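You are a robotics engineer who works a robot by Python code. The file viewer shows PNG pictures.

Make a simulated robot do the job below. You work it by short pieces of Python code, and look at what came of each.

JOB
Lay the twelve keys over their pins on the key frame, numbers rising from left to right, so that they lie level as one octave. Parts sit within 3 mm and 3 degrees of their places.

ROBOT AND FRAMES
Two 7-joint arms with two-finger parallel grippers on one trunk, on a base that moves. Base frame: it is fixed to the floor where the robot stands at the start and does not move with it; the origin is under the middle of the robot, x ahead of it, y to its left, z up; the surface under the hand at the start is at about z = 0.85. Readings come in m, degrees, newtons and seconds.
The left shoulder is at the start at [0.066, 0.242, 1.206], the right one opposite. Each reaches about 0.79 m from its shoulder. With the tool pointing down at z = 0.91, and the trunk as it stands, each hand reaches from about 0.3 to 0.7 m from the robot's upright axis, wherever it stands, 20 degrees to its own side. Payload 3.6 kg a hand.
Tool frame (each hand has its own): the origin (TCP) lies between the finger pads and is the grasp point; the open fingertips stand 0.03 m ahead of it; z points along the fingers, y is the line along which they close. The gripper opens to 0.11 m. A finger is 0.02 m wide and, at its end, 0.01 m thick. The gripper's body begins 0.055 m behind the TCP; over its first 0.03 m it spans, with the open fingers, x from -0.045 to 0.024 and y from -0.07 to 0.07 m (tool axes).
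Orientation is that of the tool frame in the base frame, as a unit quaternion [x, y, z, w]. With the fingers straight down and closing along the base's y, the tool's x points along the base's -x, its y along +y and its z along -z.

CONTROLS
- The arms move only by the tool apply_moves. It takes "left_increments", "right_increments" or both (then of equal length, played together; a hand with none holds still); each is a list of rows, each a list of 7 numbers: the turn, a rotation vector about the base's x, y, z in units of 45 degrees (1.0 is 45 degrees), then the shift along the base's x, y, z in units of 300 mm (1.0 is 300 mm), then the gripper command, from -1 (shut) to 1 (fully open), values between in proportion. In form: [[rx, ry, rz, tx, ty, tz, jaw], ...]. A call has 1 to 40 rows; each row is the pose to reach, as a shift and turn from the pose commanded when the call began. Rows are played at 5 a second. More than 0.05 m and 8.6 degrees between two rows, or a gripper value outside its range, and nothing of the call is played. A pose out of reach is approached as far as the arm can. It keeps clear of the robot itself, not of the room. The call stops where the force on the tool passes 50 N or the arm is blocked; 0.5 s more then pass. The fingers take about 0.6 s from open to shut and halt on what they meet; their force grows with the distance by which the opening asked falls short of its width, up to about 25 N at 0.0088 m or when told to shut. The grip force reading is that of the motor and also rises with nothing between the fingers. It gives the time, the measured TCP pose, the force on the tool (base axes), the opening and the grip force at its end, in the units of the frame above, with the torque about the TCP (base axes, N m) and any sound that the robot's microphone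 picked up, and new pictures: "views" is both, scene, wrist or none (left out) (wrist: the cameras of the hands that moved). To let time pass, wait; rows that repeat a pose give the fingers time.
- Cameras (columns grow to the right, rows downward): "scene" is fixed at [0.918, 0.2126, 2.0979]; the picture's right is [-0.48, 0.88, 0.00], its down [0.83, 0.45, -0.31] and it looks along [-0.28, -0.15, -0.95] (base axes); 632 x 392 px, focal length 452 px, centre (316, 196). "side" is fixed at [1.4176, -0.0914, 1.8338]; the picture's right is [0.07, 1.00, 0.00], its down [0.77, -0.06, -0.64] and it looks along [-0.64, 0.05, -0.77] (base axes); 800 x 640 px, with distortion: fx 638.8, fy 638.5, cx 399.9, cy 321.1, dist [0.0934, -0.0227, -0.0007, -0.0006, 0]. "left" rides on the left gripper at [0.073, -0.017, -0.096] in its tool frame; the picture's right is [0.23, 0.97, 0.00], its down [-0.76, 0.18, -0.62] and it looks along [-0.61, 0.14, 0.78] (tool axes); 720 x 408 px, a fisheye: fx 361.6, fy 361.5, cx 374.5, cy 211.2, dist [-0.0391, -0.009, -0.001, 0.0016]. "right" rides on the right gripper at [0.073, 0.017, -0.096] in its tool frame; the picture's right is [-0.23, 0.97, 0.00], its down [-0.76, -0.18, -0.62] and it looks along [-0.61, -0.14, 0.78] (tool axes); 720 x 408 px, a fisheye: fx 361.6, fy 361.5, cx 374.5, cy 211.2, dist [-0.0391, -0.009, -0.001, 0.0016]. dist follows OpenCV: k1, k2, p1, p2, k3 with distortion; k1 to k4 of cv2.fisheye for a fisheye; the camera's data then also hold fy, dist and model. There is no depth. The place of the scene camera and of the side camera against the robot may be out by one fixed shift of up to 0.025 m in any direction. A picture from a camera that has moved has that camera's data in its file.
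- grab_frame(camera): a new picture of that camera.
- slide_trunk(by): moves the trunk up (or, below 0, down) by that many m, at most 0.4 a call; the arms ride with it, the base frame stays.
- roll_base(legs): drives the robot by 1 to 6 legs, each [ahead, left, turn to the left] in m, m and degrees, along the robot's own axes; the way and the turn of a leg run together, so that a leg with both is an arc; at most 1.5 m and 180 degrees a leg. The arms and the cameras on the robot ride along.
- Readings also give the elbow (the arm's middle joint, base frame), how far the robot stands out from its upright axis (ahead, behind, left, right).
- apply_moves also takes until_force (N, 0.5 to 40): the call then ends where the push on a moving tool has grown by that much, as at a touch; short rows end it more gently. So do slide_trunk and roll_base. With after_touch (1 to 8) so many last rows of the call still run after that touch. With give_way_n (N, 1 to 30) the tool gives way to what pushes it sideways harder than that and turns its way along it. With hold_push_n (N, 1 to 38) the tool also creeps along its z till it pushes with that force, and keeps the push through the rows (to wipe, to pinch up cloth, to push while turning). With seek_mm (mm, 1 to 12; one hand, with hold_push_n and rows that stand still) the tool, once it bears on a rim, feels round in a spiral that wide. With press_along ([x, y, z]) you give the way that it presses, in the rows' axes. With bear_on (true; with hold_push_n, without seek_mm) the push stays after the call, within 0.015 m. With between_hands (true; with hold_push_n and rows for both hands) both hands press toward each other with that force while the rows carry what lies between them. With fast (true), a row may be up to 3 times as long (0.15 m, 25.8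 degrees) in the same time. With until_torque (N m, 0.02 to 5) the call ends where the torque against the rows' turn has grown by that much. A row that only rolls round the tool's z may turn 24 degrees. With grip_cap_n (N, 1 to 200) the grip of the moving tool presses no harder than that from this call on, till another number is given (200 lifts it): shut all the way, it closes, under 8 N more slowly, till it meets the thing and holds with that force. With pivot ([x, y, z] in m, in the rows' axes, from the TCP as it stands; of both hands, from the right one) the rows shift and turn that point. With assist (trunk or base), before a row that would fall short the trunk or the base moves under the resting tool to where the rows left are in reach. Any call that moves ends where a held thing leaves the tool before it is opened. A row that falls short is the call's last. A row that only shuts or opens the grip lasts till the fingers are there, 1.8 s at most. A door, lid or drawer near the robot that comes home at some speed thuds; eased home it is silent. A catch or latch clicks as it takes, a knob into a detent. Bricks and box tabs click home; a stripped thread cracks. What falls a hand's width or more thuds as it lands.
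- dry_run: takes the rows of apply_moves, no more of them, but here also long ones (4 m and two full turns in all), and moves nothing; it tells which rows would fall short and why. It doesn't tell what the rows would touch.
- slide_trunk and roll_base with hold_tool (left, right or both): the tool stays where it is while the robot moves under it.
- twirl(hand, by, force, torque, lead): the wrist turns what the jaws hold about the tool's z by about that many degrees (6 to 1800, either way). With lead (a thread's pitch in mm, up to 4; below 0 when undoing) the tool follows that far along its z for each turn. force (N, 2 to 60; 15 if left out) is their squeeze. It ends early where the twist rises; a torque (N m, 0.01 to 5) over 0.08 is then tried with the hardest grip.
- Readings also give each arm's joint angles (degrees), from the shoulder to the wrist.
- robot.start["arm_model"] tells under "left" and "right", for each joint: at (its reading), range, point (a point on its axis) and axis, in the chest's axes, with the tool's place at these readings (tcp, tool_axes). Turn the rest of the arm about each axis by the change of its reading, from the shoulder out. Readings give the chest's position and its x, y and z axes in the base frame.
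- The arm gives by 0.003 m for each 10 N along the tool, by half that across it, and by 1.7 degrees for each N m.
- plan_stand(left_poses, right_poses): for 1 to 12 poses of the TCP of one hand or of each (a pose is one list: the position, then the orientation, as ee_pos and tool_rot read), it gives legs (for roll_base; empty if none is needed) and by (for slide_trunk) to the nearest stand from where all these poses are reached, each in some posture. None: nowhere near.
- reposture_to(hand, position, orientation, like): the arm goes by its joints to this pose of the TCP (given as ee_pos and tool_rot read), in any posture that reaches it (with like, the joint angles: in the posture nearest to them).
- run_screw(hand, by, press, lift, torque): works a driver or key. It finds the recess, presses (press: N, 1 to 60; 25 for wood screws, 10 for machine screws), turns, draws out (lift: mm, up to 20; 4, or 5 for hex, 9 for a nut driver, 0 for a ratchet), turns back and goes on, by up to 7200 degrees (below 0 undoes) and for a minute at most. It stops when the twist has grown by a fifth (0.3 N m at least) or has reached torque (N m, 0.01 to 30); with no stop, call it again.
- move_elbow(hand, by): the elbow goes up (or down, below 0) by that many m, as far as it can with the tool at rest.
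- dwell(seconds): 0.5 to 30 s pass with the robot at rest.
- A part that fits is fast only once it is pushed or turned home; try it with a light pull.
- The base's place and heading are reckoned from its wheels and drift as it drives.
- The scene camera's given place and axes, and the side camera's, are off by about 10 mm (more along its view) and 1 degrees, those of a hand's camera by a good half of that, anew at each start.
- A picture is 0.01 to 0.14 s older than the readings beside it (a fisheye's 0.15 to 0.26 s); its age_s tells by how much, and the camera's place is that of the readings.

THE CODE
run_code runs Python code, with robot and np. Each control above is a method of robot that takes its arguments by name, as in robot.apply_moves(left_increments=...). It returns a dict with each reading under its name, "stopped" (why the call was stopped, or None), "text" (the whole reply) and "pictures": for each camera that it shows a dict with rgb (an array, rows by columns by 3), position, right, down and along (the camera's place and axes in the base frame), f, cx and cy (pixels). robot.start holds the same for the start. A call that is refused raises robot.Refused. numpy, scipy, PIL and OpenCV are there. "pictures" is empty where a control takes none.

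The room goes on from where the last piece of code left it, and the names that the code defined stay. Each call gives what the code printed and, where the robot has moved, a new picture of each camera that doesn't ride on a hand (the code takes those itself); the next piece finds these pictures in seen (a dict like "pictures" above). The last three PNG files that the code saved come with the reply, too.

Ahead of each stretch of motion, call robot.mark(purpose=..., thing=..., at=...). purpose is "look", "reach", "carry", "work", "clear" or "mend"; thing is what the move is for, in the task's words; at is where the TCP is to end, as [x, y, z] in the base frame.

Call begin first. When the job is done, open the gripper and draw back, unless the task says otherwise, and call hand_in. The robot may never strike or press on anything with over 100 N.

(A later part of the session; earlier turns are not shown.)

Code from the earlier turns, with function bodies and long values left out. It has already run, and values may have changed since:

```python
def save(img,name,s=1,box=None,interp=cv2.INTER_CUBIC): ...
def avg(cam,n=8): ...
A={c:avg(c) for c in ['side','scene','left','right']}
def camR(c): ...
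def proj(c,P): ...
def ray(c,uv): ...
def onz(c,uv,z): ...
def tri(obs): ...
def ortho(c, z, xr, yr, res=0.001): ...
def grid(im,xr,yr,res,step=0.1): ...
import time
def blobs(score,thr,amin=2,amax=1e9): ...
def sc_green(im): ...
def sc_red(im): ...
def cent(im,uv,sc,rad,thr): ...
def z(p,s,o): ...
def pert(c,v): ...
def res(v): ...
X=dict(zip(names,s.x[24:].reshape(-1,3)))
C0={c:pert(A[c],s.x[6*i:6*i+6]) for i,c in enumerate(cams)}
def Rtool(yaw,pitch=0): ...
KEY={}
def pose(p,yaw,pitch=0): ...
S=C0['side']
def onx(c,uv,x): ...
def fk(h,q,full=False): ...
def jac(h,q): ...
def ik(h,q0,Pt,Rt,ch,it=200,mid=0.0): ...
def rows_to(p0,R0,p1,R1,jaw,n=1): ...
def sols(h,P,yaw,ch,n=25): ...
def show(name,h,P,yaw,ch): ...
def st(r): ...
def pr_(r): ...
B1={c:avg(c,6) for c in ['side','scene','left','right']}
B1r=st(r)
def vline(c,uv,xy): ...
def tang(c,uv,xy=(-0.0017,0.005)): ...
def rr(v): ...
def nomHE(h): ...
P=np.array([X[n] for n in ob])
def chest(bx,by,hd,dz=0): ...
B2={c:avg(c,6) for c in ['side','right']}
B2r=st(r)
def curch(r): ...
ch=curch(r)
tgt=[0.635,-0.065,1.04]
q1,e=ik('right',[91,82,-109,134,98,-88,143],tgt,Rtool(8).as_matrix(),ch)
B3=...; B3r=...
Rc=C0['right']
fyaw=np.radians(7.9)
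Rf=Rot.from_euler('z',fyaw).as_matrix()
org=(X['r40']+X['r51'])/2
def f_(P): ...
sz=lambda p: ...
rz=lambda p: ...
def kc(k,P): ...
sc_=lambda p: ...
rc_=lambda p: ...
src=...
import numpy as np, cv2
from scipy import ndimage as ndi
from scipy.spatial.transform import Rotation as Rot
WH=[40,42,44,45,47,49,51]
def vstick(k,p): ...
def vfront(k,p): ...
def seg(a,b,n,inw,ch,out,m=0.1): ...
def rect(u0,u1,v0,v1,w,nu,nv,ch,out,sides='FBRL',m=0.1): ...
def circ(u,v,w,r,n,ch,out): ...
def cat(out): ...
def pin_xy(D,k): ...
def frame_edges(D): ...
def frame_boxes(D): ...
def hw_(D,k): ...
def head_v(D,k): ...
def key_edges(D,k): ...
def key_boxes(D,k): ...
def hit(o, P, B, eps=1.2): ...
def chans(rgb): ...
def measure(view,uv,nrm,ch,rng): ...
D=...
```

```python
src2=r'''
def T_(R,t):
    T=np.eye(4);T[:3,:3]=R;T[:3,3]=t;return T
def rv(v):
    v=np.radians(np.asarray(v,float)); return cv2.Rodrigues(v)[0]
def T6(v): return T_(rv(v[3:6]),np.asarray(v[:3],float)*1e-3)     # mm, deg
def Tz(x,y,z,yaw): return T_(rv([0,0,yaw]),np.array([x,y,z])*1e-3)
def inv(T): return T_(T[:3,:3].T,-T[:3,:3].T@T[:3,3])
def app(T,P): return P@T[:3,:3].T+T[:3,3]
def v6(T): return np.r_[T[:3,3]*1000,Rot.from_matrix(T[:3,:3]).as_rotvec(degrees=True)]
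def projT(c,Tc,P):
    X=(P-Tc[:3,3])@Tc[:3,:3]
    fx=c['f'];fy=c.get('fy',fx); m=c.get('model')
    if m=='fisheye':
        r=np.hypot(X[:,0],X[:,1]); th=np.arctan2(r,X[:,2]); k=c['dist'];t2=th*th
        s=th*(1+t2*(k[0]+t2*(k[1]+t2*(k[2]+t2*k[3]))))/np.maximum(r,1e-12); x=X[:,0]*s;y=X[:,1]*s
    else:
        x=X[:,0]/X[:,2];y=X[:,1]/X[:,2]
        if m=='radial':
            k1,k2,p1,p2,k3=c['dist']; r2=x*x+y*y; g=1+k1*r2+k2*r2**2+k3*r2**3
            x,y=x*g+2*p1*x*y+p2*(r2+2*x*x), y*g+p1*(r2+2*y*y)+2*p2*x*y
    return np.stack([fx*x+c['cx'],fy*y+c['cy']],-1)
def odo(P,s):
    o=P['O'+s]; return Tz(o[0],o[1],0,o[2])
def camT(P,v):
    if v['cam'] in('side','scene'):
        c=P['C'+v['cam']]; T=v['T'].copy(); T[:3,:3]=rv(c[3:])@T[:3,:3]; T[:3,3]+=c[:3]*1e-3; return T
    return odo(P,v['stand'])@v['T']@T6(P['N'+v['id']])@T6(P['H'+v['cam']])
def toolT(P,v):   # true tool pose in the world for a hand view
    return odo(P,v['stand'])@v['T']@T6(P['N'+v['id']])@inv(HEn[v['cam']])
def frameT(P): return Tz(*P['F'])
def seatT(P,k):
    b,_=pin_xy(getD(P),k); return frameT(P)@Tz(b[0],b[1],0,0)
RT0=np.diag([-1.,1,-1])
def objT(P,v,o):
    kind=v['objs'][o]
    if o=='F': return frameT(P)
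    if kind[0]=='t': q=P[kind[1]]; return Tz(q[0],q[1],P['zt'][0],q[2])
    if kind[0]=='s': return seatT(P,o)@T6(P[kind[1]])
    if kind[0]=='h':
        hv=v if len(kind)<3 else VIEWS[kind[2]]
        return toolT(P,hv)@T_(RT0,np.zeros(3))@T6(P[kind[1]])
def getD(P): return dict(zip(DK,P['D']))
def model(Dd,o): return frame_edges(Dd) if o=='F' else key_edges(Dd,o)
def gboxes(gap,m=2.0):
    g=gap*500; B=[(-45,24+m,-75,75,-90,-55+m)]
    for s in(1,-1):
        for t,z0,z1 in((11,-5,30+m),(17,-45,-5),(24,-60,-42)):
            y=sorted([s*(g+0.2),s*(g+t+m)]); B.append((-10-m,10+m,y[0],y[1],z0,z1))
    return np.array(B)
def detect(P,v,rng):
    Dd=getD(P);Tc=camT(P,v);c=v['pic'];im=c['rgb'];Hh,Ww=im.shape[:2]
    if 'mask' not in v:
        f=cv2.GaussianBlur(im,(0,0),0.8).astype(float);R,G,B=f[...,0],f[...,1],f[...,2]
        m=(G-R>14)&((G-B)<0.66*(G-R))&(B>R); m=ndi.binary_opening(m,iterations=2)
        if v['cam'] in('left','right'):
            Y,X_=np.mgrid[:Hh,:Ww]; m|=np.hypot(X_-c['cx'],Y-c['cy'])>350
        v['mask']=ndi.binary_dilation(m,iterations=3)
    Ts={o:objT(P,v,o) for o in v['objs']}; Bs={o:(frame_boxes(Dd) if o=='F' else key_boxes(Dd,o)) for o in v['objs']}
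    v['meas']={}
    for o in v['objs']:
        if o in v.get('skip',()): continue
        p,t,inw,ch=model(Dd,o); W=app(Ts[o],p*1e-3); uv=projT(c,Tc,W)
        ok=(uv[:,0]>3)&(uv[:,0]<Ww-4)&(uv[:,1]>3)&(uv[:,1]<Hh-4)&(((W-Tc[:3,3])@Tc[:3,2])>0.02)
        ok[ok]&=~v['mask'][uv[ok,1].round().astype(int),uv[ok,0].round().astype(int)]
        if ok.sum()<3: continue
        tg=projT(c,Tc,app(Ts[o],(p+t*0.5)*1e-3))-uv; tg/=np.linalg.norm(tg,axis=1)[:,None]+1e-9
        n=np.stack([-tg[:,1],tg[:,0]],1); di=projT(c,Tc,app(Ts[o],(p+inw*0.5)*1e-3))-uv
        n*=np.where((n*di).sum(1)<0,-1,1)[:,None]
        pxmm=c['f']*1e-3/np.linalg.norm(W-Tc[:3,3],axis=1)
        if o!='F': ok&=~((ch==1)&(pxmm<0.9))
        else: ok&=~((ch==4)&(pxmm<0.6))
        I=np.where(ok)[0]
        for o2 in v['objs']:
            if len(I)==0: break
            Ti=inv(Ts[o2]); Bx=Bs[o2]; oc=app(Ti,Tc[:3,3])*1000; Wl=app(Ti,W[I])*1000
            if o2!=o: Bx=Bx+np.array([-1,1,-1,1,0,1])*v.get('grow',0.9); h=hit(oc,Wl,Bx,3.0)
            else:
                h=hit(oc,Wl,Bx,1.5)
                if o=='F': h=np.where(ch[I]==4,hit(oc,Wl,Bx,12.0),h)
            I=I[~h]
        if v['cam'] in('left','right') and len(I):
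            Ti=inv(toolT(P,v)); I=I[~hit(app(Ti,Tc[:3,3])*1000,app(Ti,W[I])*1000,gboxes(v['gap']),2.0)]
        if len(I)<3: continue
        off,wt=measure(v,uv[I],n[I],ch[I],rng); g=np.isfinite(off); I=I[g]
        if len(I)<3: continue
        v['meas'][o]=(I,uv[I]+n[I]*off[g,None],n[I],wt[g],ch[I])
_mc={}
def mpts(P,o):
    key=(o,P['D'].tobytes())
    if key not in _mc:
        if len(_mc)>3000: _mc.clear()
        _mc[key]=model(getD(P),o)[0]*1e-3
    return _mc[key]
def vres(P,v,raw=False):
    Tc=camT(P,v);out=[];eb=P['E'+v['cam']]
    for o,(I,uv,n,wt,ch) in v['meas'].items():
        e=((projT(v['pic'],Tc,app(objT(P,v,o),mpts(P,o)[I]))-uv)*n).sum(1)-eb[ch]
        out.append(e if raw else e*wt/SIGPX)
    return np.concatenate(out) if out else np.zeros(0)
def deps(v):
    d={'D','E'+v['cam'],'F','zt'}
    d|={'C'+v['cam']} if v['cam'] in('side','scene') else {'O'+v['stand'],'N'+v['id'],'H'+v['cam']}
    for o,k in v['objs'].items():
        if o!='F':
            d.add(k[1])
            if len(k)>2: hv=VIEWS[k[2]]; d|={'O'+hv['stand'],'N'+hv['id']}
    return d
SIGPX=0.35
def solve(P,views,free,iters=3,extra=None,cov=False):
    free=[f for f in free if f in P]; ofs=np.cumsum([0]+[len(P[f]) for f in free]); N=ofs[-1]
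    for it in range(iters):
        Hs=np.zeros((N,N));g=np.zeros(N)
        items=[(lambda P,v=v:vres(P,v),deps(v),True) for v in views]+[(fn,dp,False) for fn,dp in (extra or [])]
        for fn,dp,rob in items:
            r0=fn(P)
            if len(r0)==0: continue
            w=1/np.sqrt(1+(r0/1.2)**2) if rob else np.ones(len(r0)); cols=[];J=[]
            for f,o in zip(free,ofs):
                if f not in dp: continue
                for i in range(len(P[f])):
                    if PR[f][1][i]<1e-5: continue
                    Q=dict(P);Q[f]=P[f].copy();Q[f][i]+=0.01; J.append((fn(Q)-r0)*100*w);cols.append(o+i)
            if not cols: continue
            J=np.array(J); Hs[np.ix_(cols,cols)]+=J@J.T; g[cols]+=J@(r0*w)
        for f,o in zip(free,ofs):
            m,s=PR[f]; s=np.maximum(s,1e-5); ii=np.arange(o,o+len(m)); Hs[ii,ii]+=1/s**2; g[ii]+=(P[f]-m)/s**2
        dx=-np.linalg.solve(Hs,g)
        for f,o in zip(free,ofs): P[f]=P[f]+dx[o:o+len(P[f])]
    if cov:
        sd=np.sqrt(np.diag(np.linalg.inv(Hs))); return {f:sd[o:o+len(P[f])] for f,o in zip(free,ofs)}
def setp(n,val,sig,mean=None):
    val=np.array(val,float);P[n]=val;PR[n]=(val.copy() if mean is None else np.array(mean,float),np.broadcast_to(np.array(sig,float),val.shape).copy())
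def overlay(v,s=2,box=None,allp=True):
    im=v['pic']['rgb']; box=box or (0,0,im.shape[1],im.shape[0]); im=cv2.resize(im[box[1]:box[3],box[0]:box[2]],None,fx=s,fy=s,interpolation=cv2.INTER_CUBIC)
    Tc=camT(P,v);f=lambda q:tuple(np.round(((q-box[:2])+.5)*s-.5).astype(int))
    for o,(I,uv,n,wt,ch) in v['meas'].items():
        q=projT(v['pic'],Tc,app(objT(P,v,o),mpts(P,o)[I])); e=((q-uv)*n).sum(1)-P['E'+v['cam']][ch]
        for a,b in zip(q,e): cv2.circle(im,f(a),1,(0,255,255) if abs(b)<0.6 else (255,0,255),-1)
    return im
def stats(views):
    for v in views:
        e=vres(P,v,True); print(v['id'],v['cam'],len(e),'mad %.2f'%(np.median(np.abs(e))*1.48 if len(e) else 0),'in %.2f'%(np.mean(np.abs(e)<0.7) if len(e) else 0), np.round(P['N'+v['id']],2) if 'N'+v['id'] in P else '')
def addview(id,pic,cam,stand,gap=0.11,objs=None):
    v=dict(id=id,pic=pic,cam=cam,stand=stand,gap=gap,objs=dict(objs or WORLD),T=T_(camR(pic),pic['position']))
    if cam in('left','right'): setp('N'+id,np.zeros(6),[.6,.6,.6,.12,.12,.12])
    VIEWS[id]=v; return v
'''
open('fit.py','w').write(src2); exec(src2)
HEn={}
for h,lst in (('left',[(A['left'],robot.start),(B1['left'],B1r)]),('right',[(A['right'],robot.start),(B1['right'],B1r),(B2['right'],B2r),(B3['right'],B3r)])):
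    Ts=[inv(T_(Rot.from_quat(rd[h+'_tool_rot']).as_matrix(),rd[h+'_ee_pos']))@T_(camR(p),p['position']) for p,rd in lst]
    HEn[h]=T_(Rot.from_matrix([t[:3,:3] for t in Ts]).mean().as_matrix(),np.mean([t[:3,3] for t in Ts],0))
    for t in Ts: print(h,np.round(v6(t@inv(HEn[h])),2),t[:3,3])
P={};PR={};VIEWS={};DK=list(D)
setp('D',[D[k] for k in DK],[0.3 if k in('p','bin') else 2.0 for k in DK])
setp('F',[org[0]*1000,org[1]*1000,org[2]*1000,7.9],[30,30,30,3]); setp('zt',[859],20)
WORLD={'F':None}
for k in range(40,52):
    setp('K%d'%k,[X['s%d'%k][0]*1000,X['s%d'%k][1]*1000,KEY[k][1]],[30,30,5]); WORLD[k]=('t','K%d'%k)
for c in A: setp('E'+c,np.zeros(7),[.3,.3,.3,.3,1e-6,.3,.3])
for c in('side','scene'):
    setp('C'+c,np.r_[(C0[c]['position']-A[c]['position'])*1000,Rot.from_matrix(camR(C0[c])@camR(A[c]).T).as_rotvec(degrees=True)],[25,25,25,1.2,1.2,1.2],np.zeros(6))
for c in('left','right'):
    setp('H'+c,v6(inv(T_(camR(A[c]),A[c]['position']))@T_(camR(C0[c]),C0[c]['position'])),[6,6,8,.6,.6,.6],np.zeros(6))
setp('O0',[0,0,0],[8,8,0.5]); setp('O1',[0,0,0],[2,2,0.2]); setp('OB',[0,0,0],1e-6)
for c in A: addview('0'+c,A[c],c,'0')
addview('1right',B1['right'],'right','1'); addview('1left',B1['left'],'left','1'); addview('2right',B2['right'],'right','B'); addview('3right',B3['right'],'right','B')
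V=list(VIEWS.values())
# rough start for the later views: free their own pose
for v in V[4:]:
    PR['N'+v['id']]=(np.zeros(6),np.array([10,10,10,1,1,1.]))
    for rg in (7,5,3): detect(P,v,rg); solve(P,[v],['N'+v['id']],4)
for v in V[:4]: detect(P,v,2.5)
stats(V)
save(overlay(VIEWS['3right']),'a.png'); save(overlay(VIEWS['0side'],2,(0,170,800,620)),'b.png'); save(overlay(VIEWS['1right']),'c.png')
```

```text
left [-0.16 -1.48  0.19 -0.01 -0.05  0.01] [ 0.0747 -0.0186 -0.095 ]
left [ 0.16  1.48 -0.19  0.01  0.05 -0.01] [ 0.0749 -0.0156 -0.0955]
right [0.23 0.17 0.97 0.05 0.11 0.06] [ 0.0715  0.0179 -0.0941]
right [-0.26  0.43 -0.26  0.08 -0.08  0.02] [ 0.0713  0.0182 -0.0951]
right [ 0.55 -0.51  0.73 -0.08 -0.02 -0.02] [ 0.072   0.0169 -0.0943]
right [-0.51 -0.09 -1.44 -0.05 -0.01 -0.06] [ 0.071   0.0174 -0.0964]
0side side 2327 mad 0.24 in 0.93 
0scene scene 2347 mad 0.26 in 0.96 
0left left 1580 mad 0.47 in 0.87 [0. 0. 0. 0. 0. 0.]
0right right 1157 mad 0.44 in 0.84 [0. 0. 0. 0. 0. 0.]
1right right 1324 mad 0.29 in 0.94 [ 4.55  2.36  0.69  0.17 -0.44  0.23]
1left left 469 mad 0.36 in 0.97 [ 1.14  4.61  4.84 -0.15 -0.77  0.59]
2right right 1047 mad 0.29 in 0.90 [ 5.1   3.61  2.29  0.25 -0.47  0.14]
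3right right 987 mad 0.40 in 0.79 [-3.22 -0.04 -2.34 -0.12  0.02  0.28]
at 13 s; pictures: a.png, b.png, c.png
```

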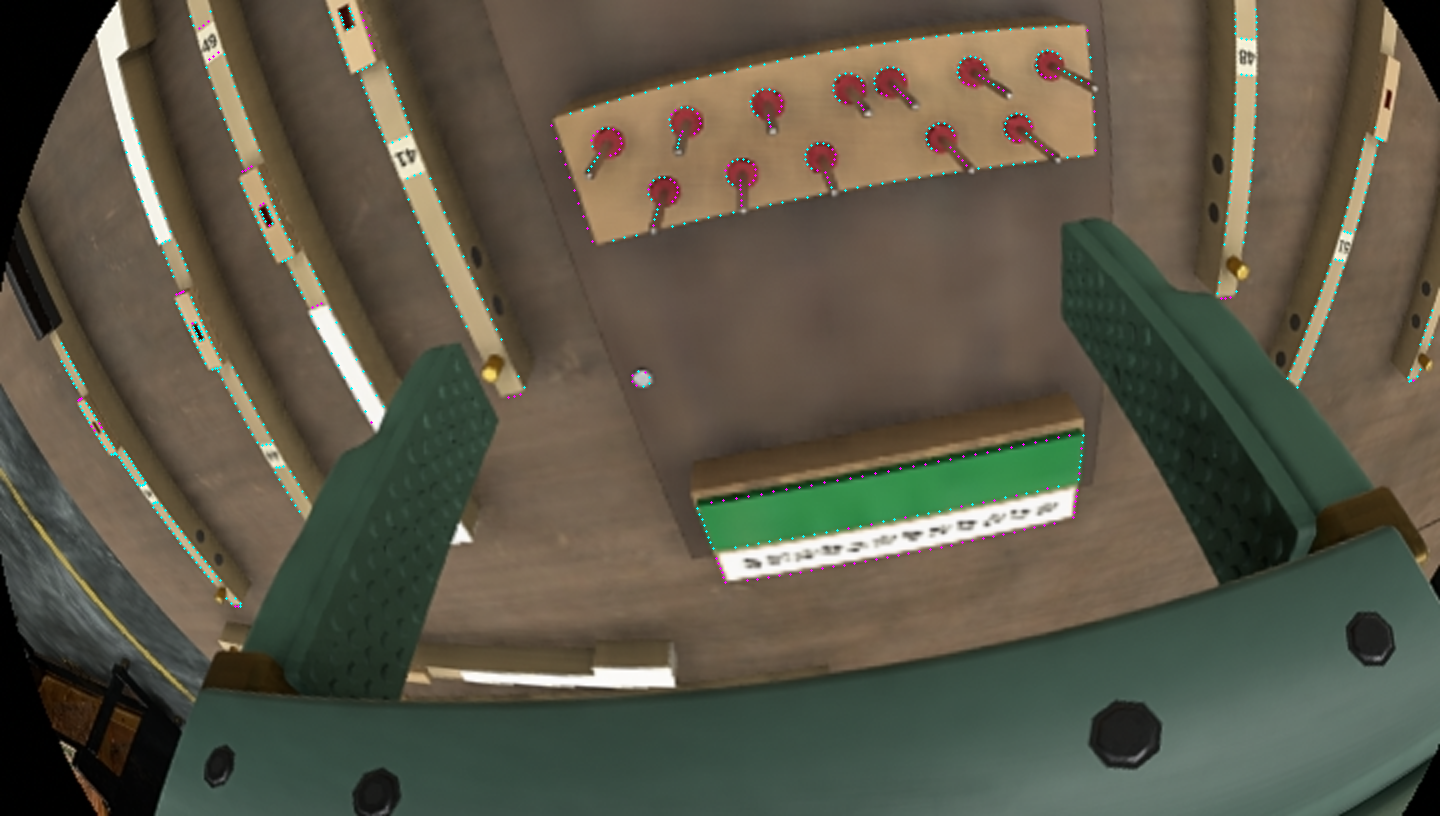

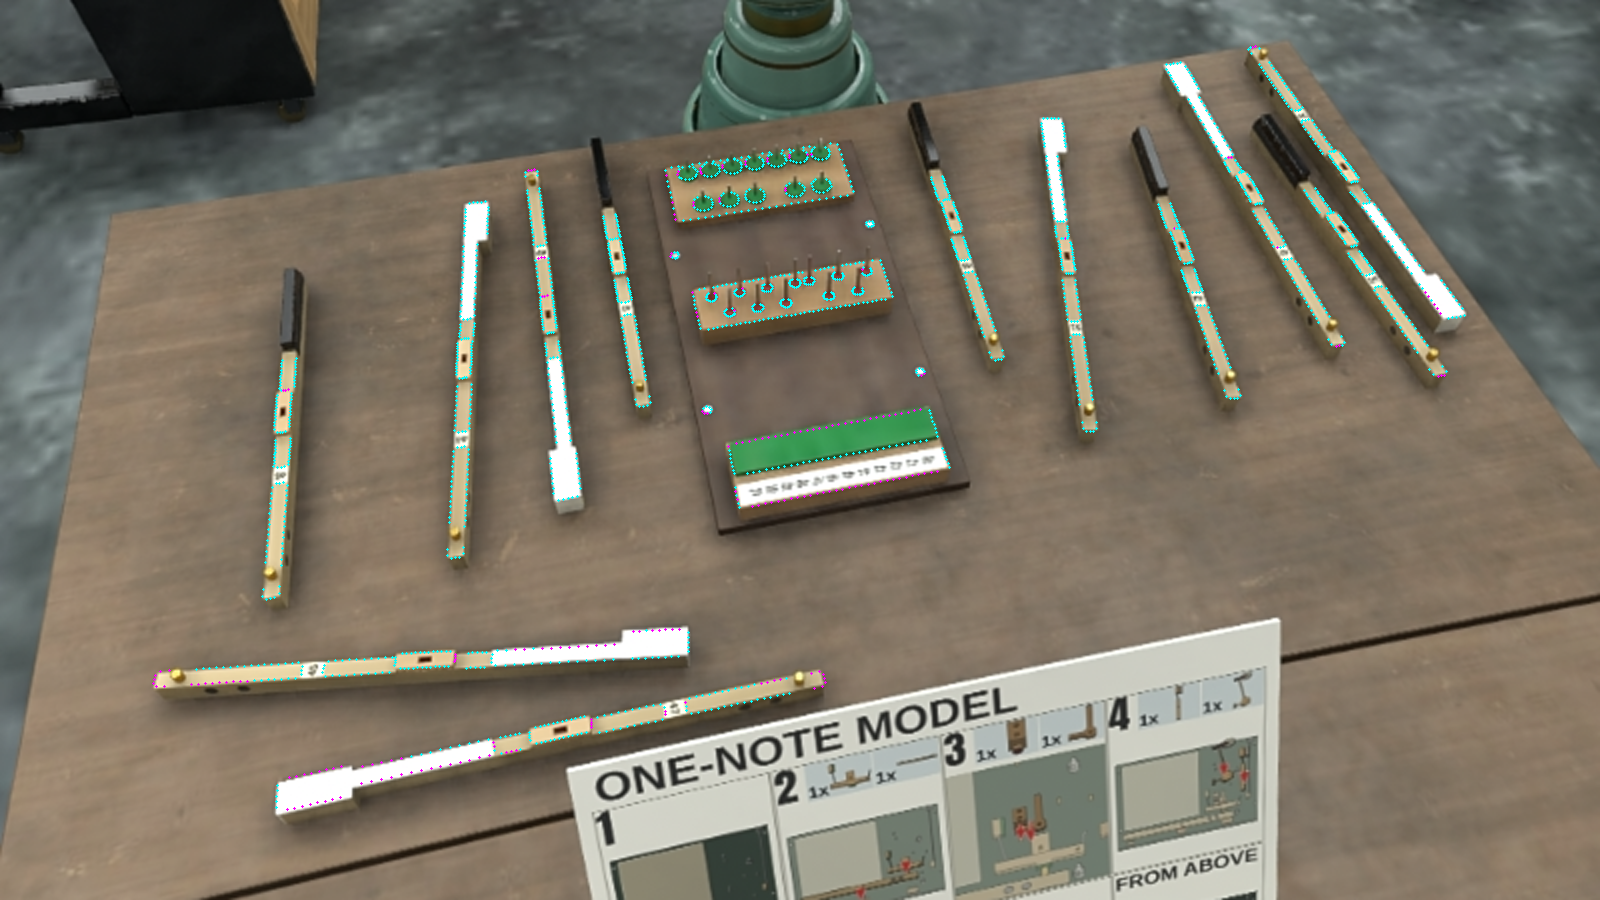

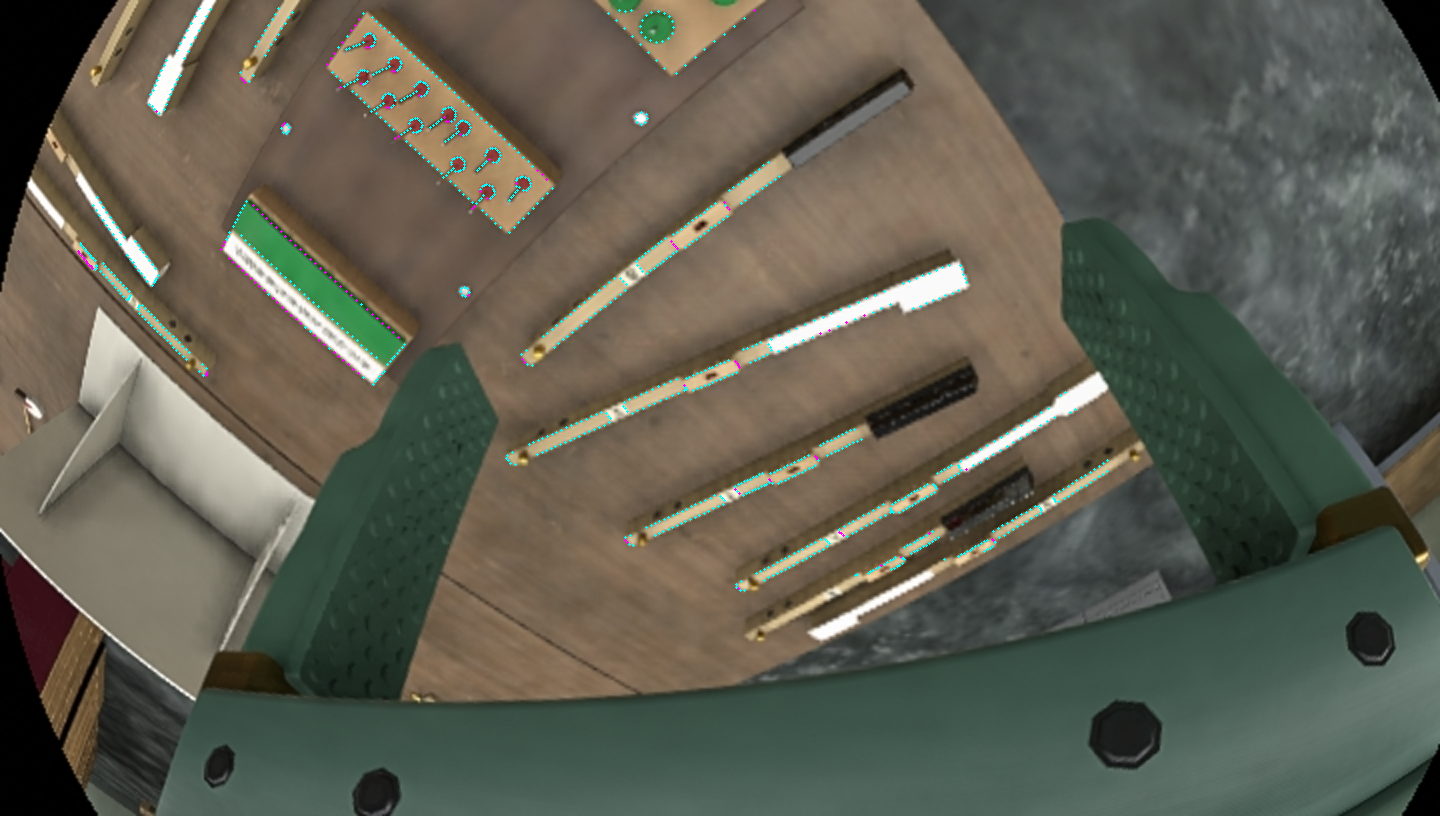

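```python
for v in V[4:]: PR['N'+v['id']]=(np.zeros(6),np.array([.6,.6,.6,.12,.12,.12]))
PR['D'][1][DK.index('H')]=1e-6
PR['zt']=(np.array([850.]),np.array([3.]))
t0=time.time()
for it in range(3):
    sd=solve(P,V,list(P),3,cov=True)
    for v in V: detect(P,v,2.0)
sd=solve(P,V,list(P),2,cov=True)
print(time.time()-t0); stats(V)
def showP(names):
    for n in names:
        if n=='D': print({k:(round(a,2),round(b,2)) for k,a,b in zip(DK,P['D'].tolist(),sd['D'].tolist())})
        else: print(n,np.round(P[n],2),np.round(sd[n],2) if n in sd else '')
showP([n for n in P if n[0]!='N'])
save(overlay(VIEWS['3right'],4,(270,0,570,300)),'a.png')
```

```text
31.72108006477356
0side side 2327 mad 0.10 in 1.00 
0scene scene 2349 mad 0.10 in 1.00 
0left left 1530 mad 0.14 in 0.99 [ 0.13 -0.44  0.29 -0.03  0.13 -0.07]
0right right 1148 mad 0.16 in 0.99 [-0.05  0.24  0.03  0.01 -0.06  0.15]
1right right 1325 mad 0.13 in 0.99 [ 0.05 -0.07 -0.31  0.08  0.   -0.16]
1left left 456 mad 0.12 in 1.00 [-0.14  0.49 -0.3   0.02 -0.14  0.1 ]
2right right 1068 mad 0.11 in 0.99 [ 0.08 -0.29  0.53  0.15 -0.21 -0.03]
3right right 956 mad 0.12 in 0.94 [-0.13  0.13 -0.15 -0.22  0.29  0.02]
{'p': (23.48, 0.05), 'ub': (21.98, 0.06), 'ugw': (-177.34, 0.41), 'ugb': (-131.55, 0.31), 'wg': (-10.55, 0.1), 'rg': (9.86, 0.13), 'rr': (5.26, 0.05), 'fr0': (-193.02, 0.45), 'fr1': (-116.18, 0.28), 'rw': (91.36, 0.21), 'frw': (-14.8, 0.13), 'br0': (-13.72, 0.06), 'br1': (35.45, 0.1), 'brw': (-1.83, 0.09), 'fe0': (165.58, 0.44), 'fe1': (197.56, 0.48), 'few': (89.79, 0.25), 'fez': (-0.15, 0.12), 'st0': (205.0, 2.0), 'st1': (225.72, 0.53), 'stw': (90.17, 0.22), 'stz': (-4.53, 0.11), 'sc0': (-79.99, 0.22), 'sc1': (109.39, 0.28), 'scv': (99.71, 0.24), 'scz': (-24.28, 0.16), 'scr': (3.17, 0.06), 'hwC': (5.95, 0.03), 'hwF':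 (5.94, 0.03), 'hh': (11.1, 0.06), 'H': (24.0, 0.0), 'Hb': (30.03, 0.04), 'Hi': (25.62, 0.05), 'bl': (21.48, 0.07), 'bin': (0.05, 0.02), 'sl': (4.96, 0.21), 'sw': (2.4, 0.22), 'lb0': (77.02, 0.19), 'lb1': (92.5, 0.22), 'tail': (199.12, 0.46), 'hd0': (-200.51, 0.47), 'hd1': (-149.0, 2.0), 'iv1': (-50.25, 0.15), 'sh0': (-170.0, 2.0), 'sh1': (-74.01, 2.0)}
F [622.13 -37.17 891.26   8.49] [0.98 1.23 2.55 0.3 ]
zt [850.93] [2.56]
K40 [ 494.42  540.19 -170.39] [3.55 1.72 0.3 ]
K41 [ 566.9  -204.29    8.85] [0.97 1.04 0.3 ]
K42 [517.4  437.42   7.65] [3.02 1.54 0.3 ]
K43 [590.42 350.4    0.74] [2.6  1.53 0.3 ]
K44 [ 683.03 -339.82    3.51] [1.54 1.57 0.3 ]
K45 [ 971.51 -339.93  -90.86] [1.87 2.93 0.3 ]
K46 [ 730.86 -490.65    7.42] [2.25 1.91 0.31]
K47 [1034.44 -233.54   98.4 ] [1.69 3.21 0.3 ]
K48 [534.8  131.31   5.99] [1.53 1.08 0.3 ]
K49 [ 636.29 -266.79 -171.6 ] [1.22 1.32 0.3 ]
K50 [579.73 510.24  10.35] [3.41 1.78 0.31]
K51 [595.88 235.92  -5.19] [2.04 1.37 0.3 ]
Eside [ 0.14  0.   -0.05  0.02  0.    0.26  0.61] [0.02 0.3  0.06 0.04 0.   0.02 0.13]
Escene [ 0.16  0.   -0.37 -0.16  0.    0.28  1.38] [0.01 0.3  0.05 0.03 0.   0.02 0.11]
Eleft [ 0.33  0.   -0.24 -0.16  0.    0.51 -0.61] [0.02 0.3  0.08 0.05 0.   0.03 0.17]
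Eright [ 0.15 -0.1   0.09  0.09  0.    0.36 -0.72] [0.02 0.2  0.11 0.04 0.   0.02 0.14]
Cside [-12.36  10.97  -7.44   0.01  -0.47   0.37] [2.36 5.13 3.15 0.02 0.02 0.3 ]
Cscene [-16.45   3.11  -3.46   0.63   0.78   0.28] [2.34 2.71 3.55 0.03 0.04 0.3 ]
Hleft [-0.62  5.63 -1.18 -0.17 -0.3   0.66] [1.85 2.44 2.46 0.09 0.21 0.25]
Hright [-5.08  1.28 17.07  0.43  0.7  -0.25] [1.01 1.77 2.1  0.06 0.19 0.24]
O0 [ 1.23 -1.65  0.48] [1.08 1.73 0.11]
O1 [-0.21 -0.03 -0.29] [0.77 1.   0.1 ]
OB [0. 0. 0.] [0. 0. 0.]
at 13 s; pictures: a.png
```

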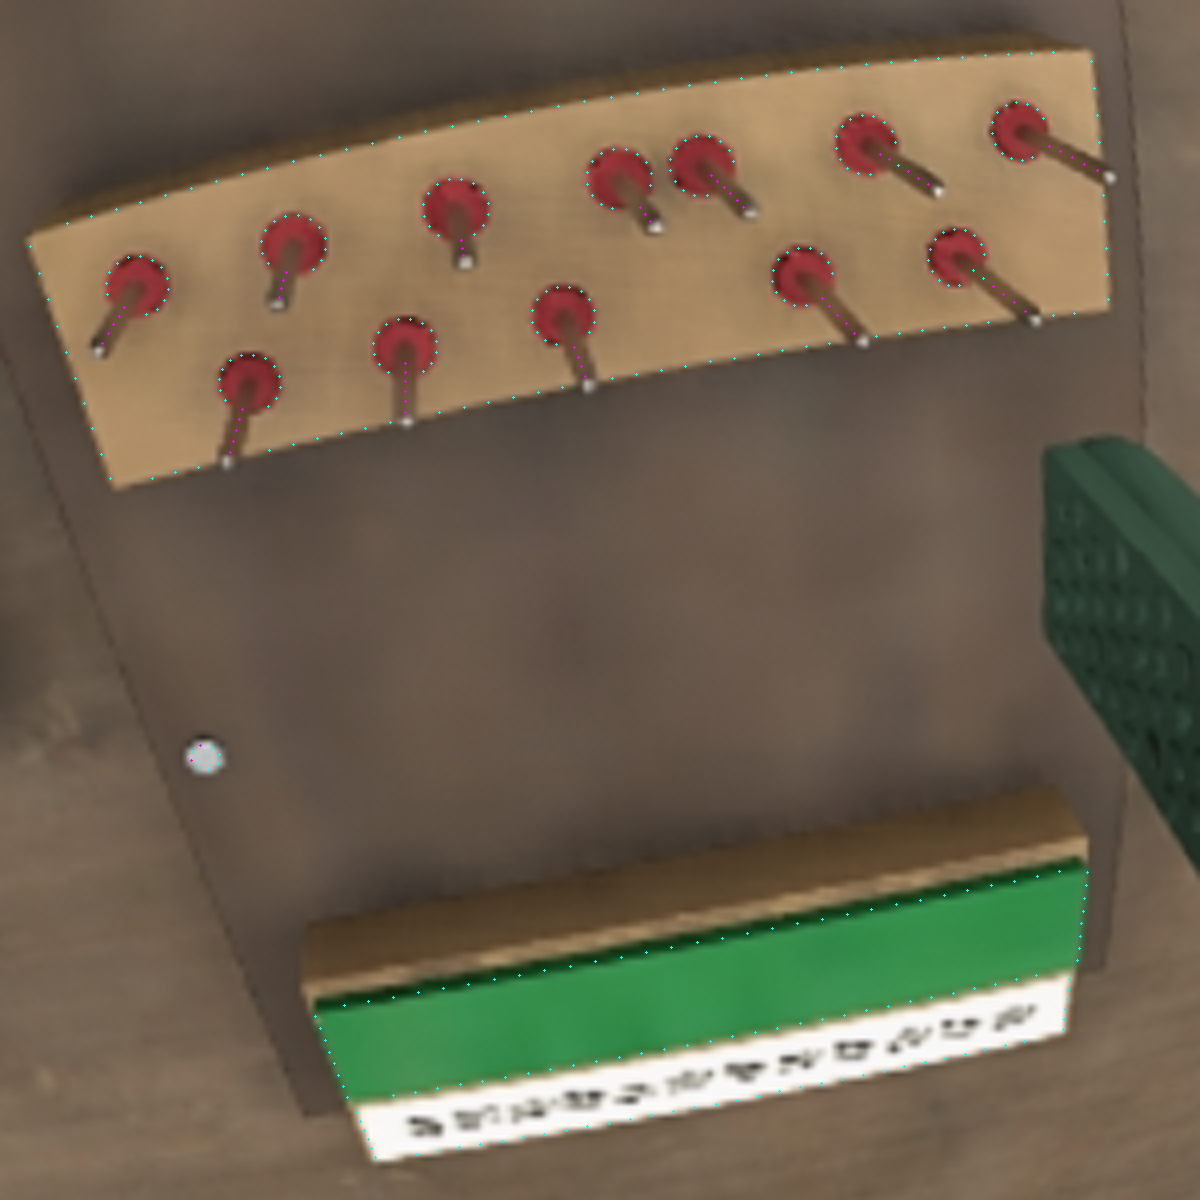

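```python
def fingerov(v,s=4,box=None,gap=None):
    im=v['pic']['rgb']; box=box or (0,0,720,408); im=cv2.resize(im[box[1]:box[3],box[0]:box[2]],None,fx=s,fy=s,interpolation=cv2.INTER_CUBIC)
    im=np.clip(im.astype(float)*1.6,0,255).astype(np.uint8)
    Tc=HEn[v['cam']]@T6(P['H'+v['cam']]); g=(gap or v['gap'])/2
    for sg in(1,-1):
        pts=np.array([[.01,sg*g,-.04],[.01,sg*g,.03],[-.01,sg*g,.03],[-.01,sg*g,-.04],[-.01,sg*g,.03],[.01,sg*g,.03],[.01,sg*(g+.01),.03],[.01,sg*(g+.01),0]])
        L=np.concatenate([np.linspace(a,b,10) for a,b in zip(pts[:-1],pts[1:])])
        q=((projT(v['pic'],Tc,L)-box[:2]+.5)*s-.5).round().astype(np.int32); cv2.polylines(im,[q],False,(255,255,0),1)
    return im
save(fingerov(VIEWS['3right'],3,(100,90,700,370)),'a.png'); save(fingerov(VIEWS['0left'],3,(80,90,640,330)),'b.png')
for h in HEn: print(h,(HEn[h]@T6(P['H'+h]))[:3,3])
v=dict(cam='side',T=VIEWS['0side']['T'],pic=B3['side'])
Tt=toolT(P,VIEWS['3right']); im=cv2.resize(B3['side']['rgb'][190:300,320:440],None,fx=10,fy=10,interpolation=cv2.INTER_CUBIC)
for sg in(1,-1):
    pts=np.array([[-.01,sg*.055,-.03],[-.01,sg*.055,.03],[-.01,sg*.065,.03],[-.01,sg*.065,0]])
    q=((projT(v['pic'],camT(P,v),app(Tt,pts))-[320,190]+.5)*10-.5).round().astype(np.int32); cv2.polylines(im,[q],False,(255,255,0),1)
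save(im,'c.png')
```

```text
left [ 0.0711 -0.0168 -0.0997]
right [ 0.0613  0.01   -0.0824]
at 13 s; pictures: a.png, b.png, c.png
```

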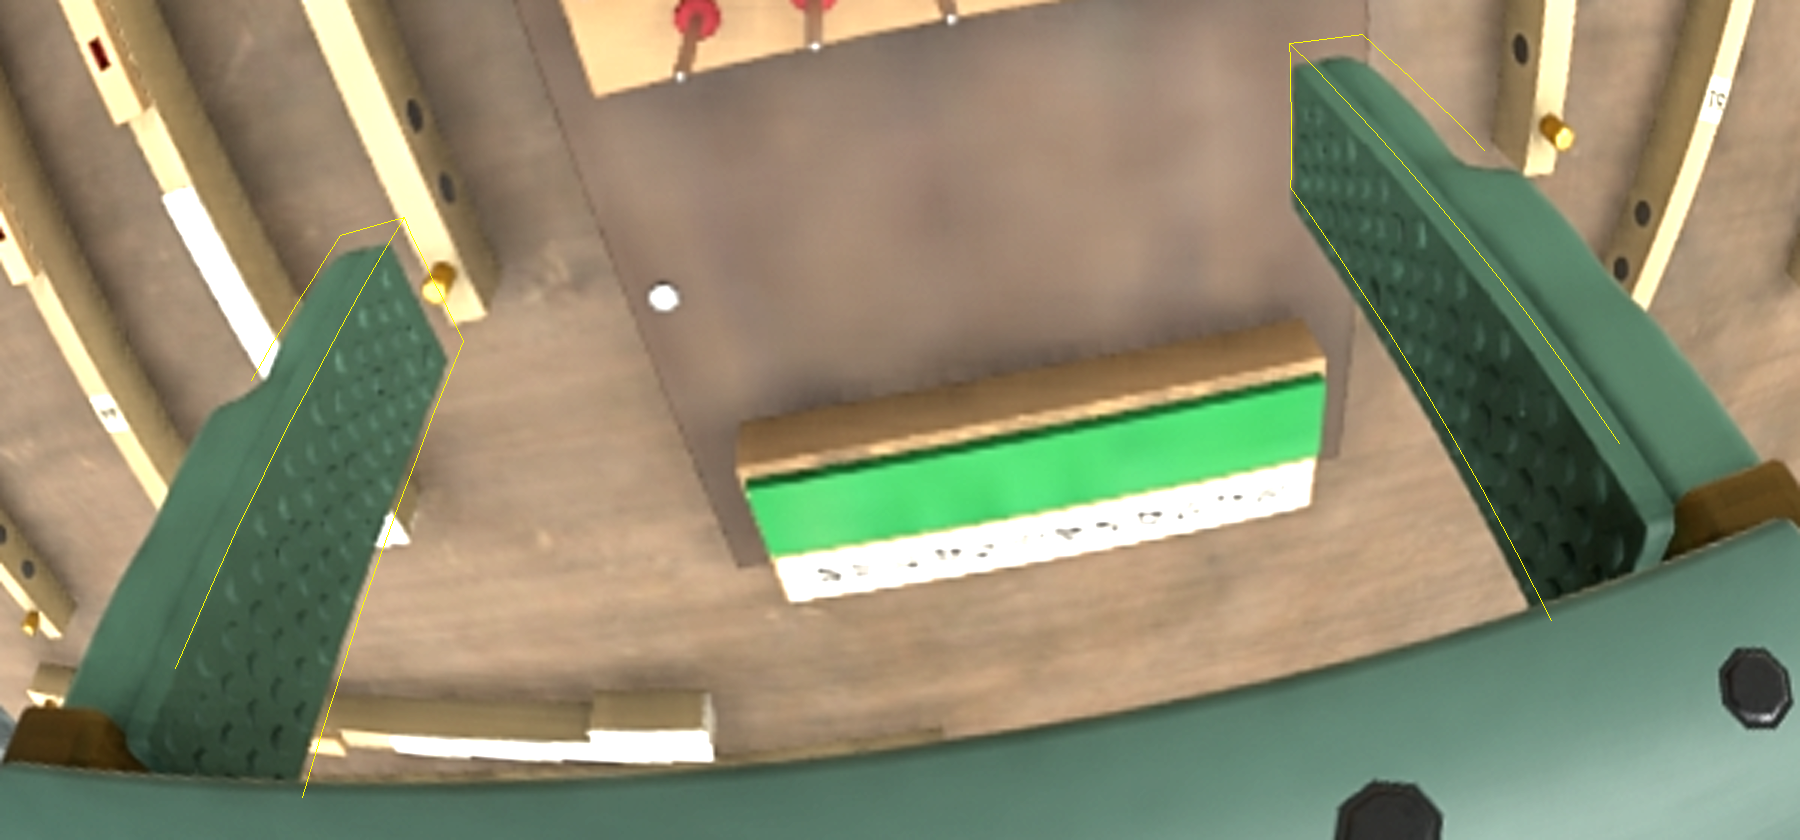

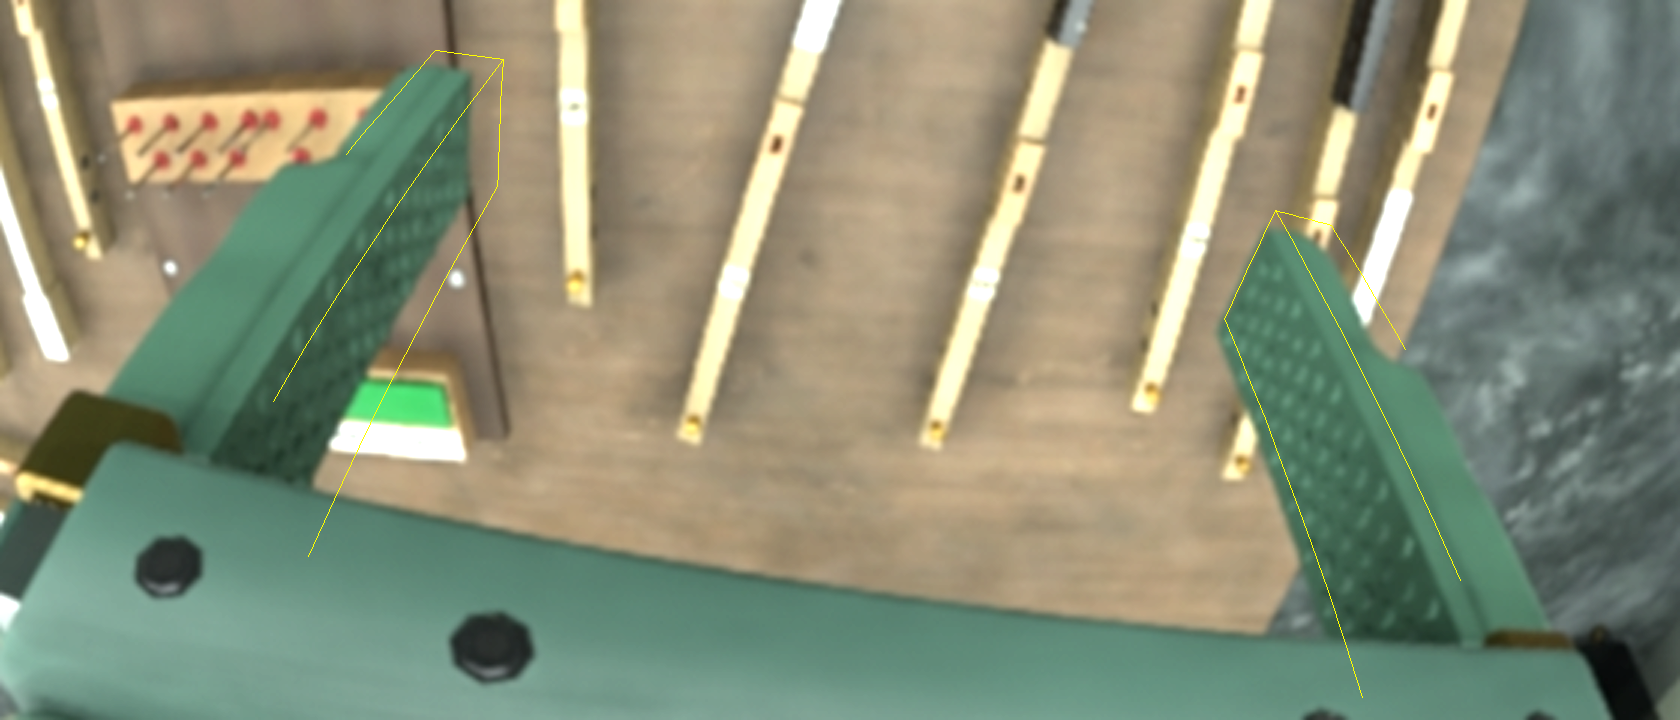

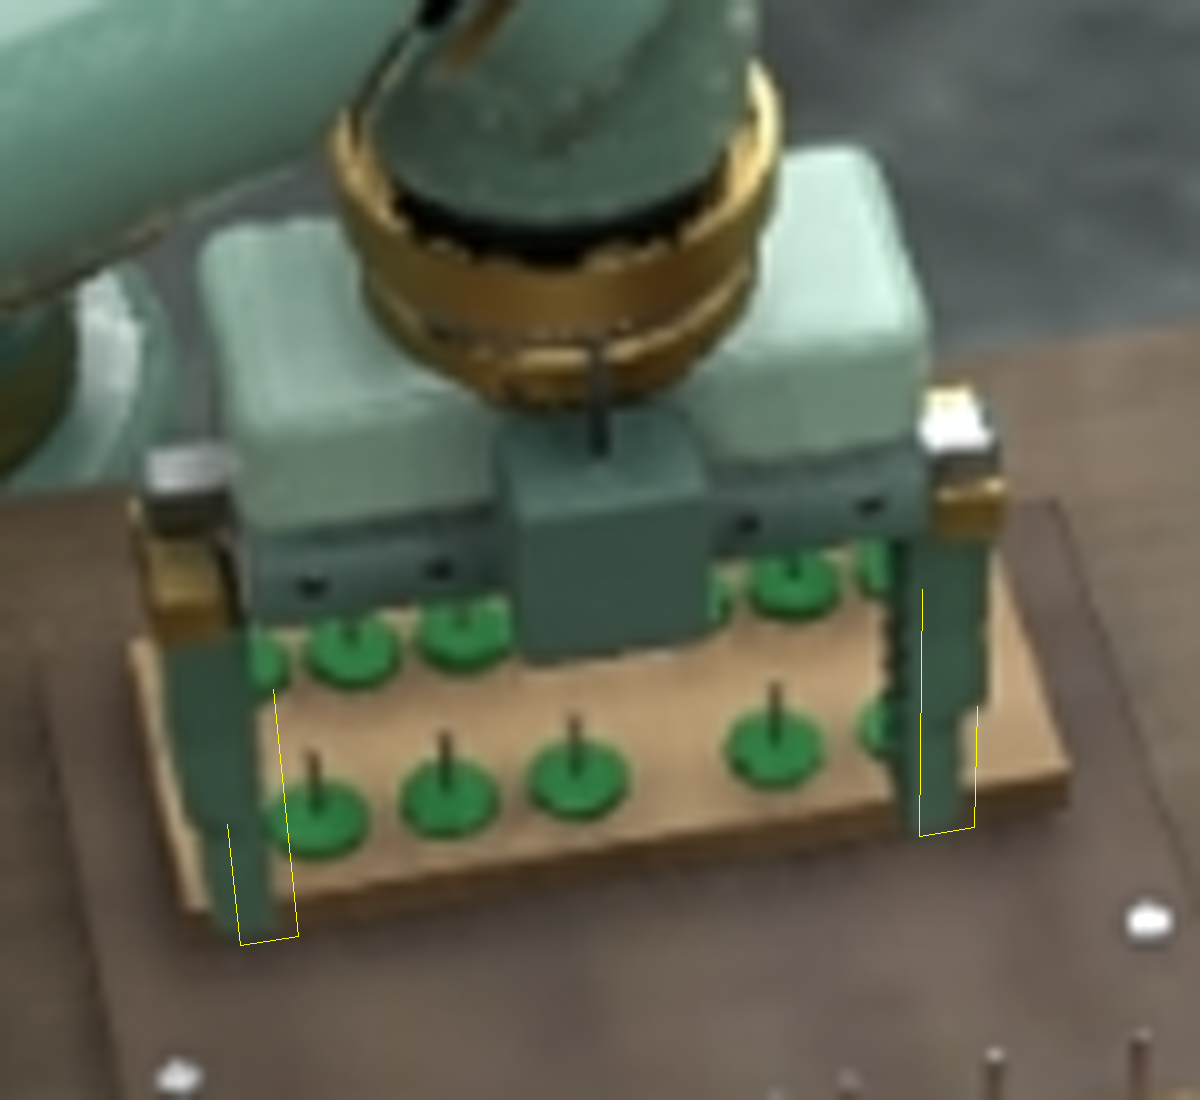

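```python
def crop(im,c,r=25,s=12,g=1.7):
    x0,y0=int(c[0]-r),int(c[1]-r); o=cv2.resize(im[y0:y0+2*r,x0:x0+2*r],None,fx=s,fy=s,interpolation=cv2.INTER_CUBIC)
    o=np.clip(o.astype(float)*g,0,255).astype(np.uint8)
    for x in range(x0,x0+2*r):
        if x%10==0: X_=int((x-x0+.5)*s); cv2.line(o,(X_,0),(X_,12),(255,255,0),1); cv2.putText(o,str(x),(X_-14,26),0,0.45,(255,255,0),1)
    for y in range(y0,y0+2*r):
        if y%10==0: Y_=int((y-y0+.5)*s); cv2.line(o,(0,Y_),(12,Y_),(255,255,0),1); cv2.putText(o,str(y),(14,Y_+4),0,0.45,(255,255,0),1)
    return o
imR=np.mean([A['right']['rgb'],B1['right']['rgb'],B2['right']['rgb'],B3['right']['rgb']],0).astype(np.uint8)
imL=np.mean([A['left']['rgb'],B1['left']['rgb']],0).astype(np.uint8)
save(np.hstack([crop(imR,(230,195),35,10),crop(imR,(545,135),35,10)]),'a.png')
save(np.hstack([crop(imL,(225,140),35,10),crop(imL,(500,190),35,10)]),'b.png')
```

```text
at 13 s; pictures: a.png, b.png
```

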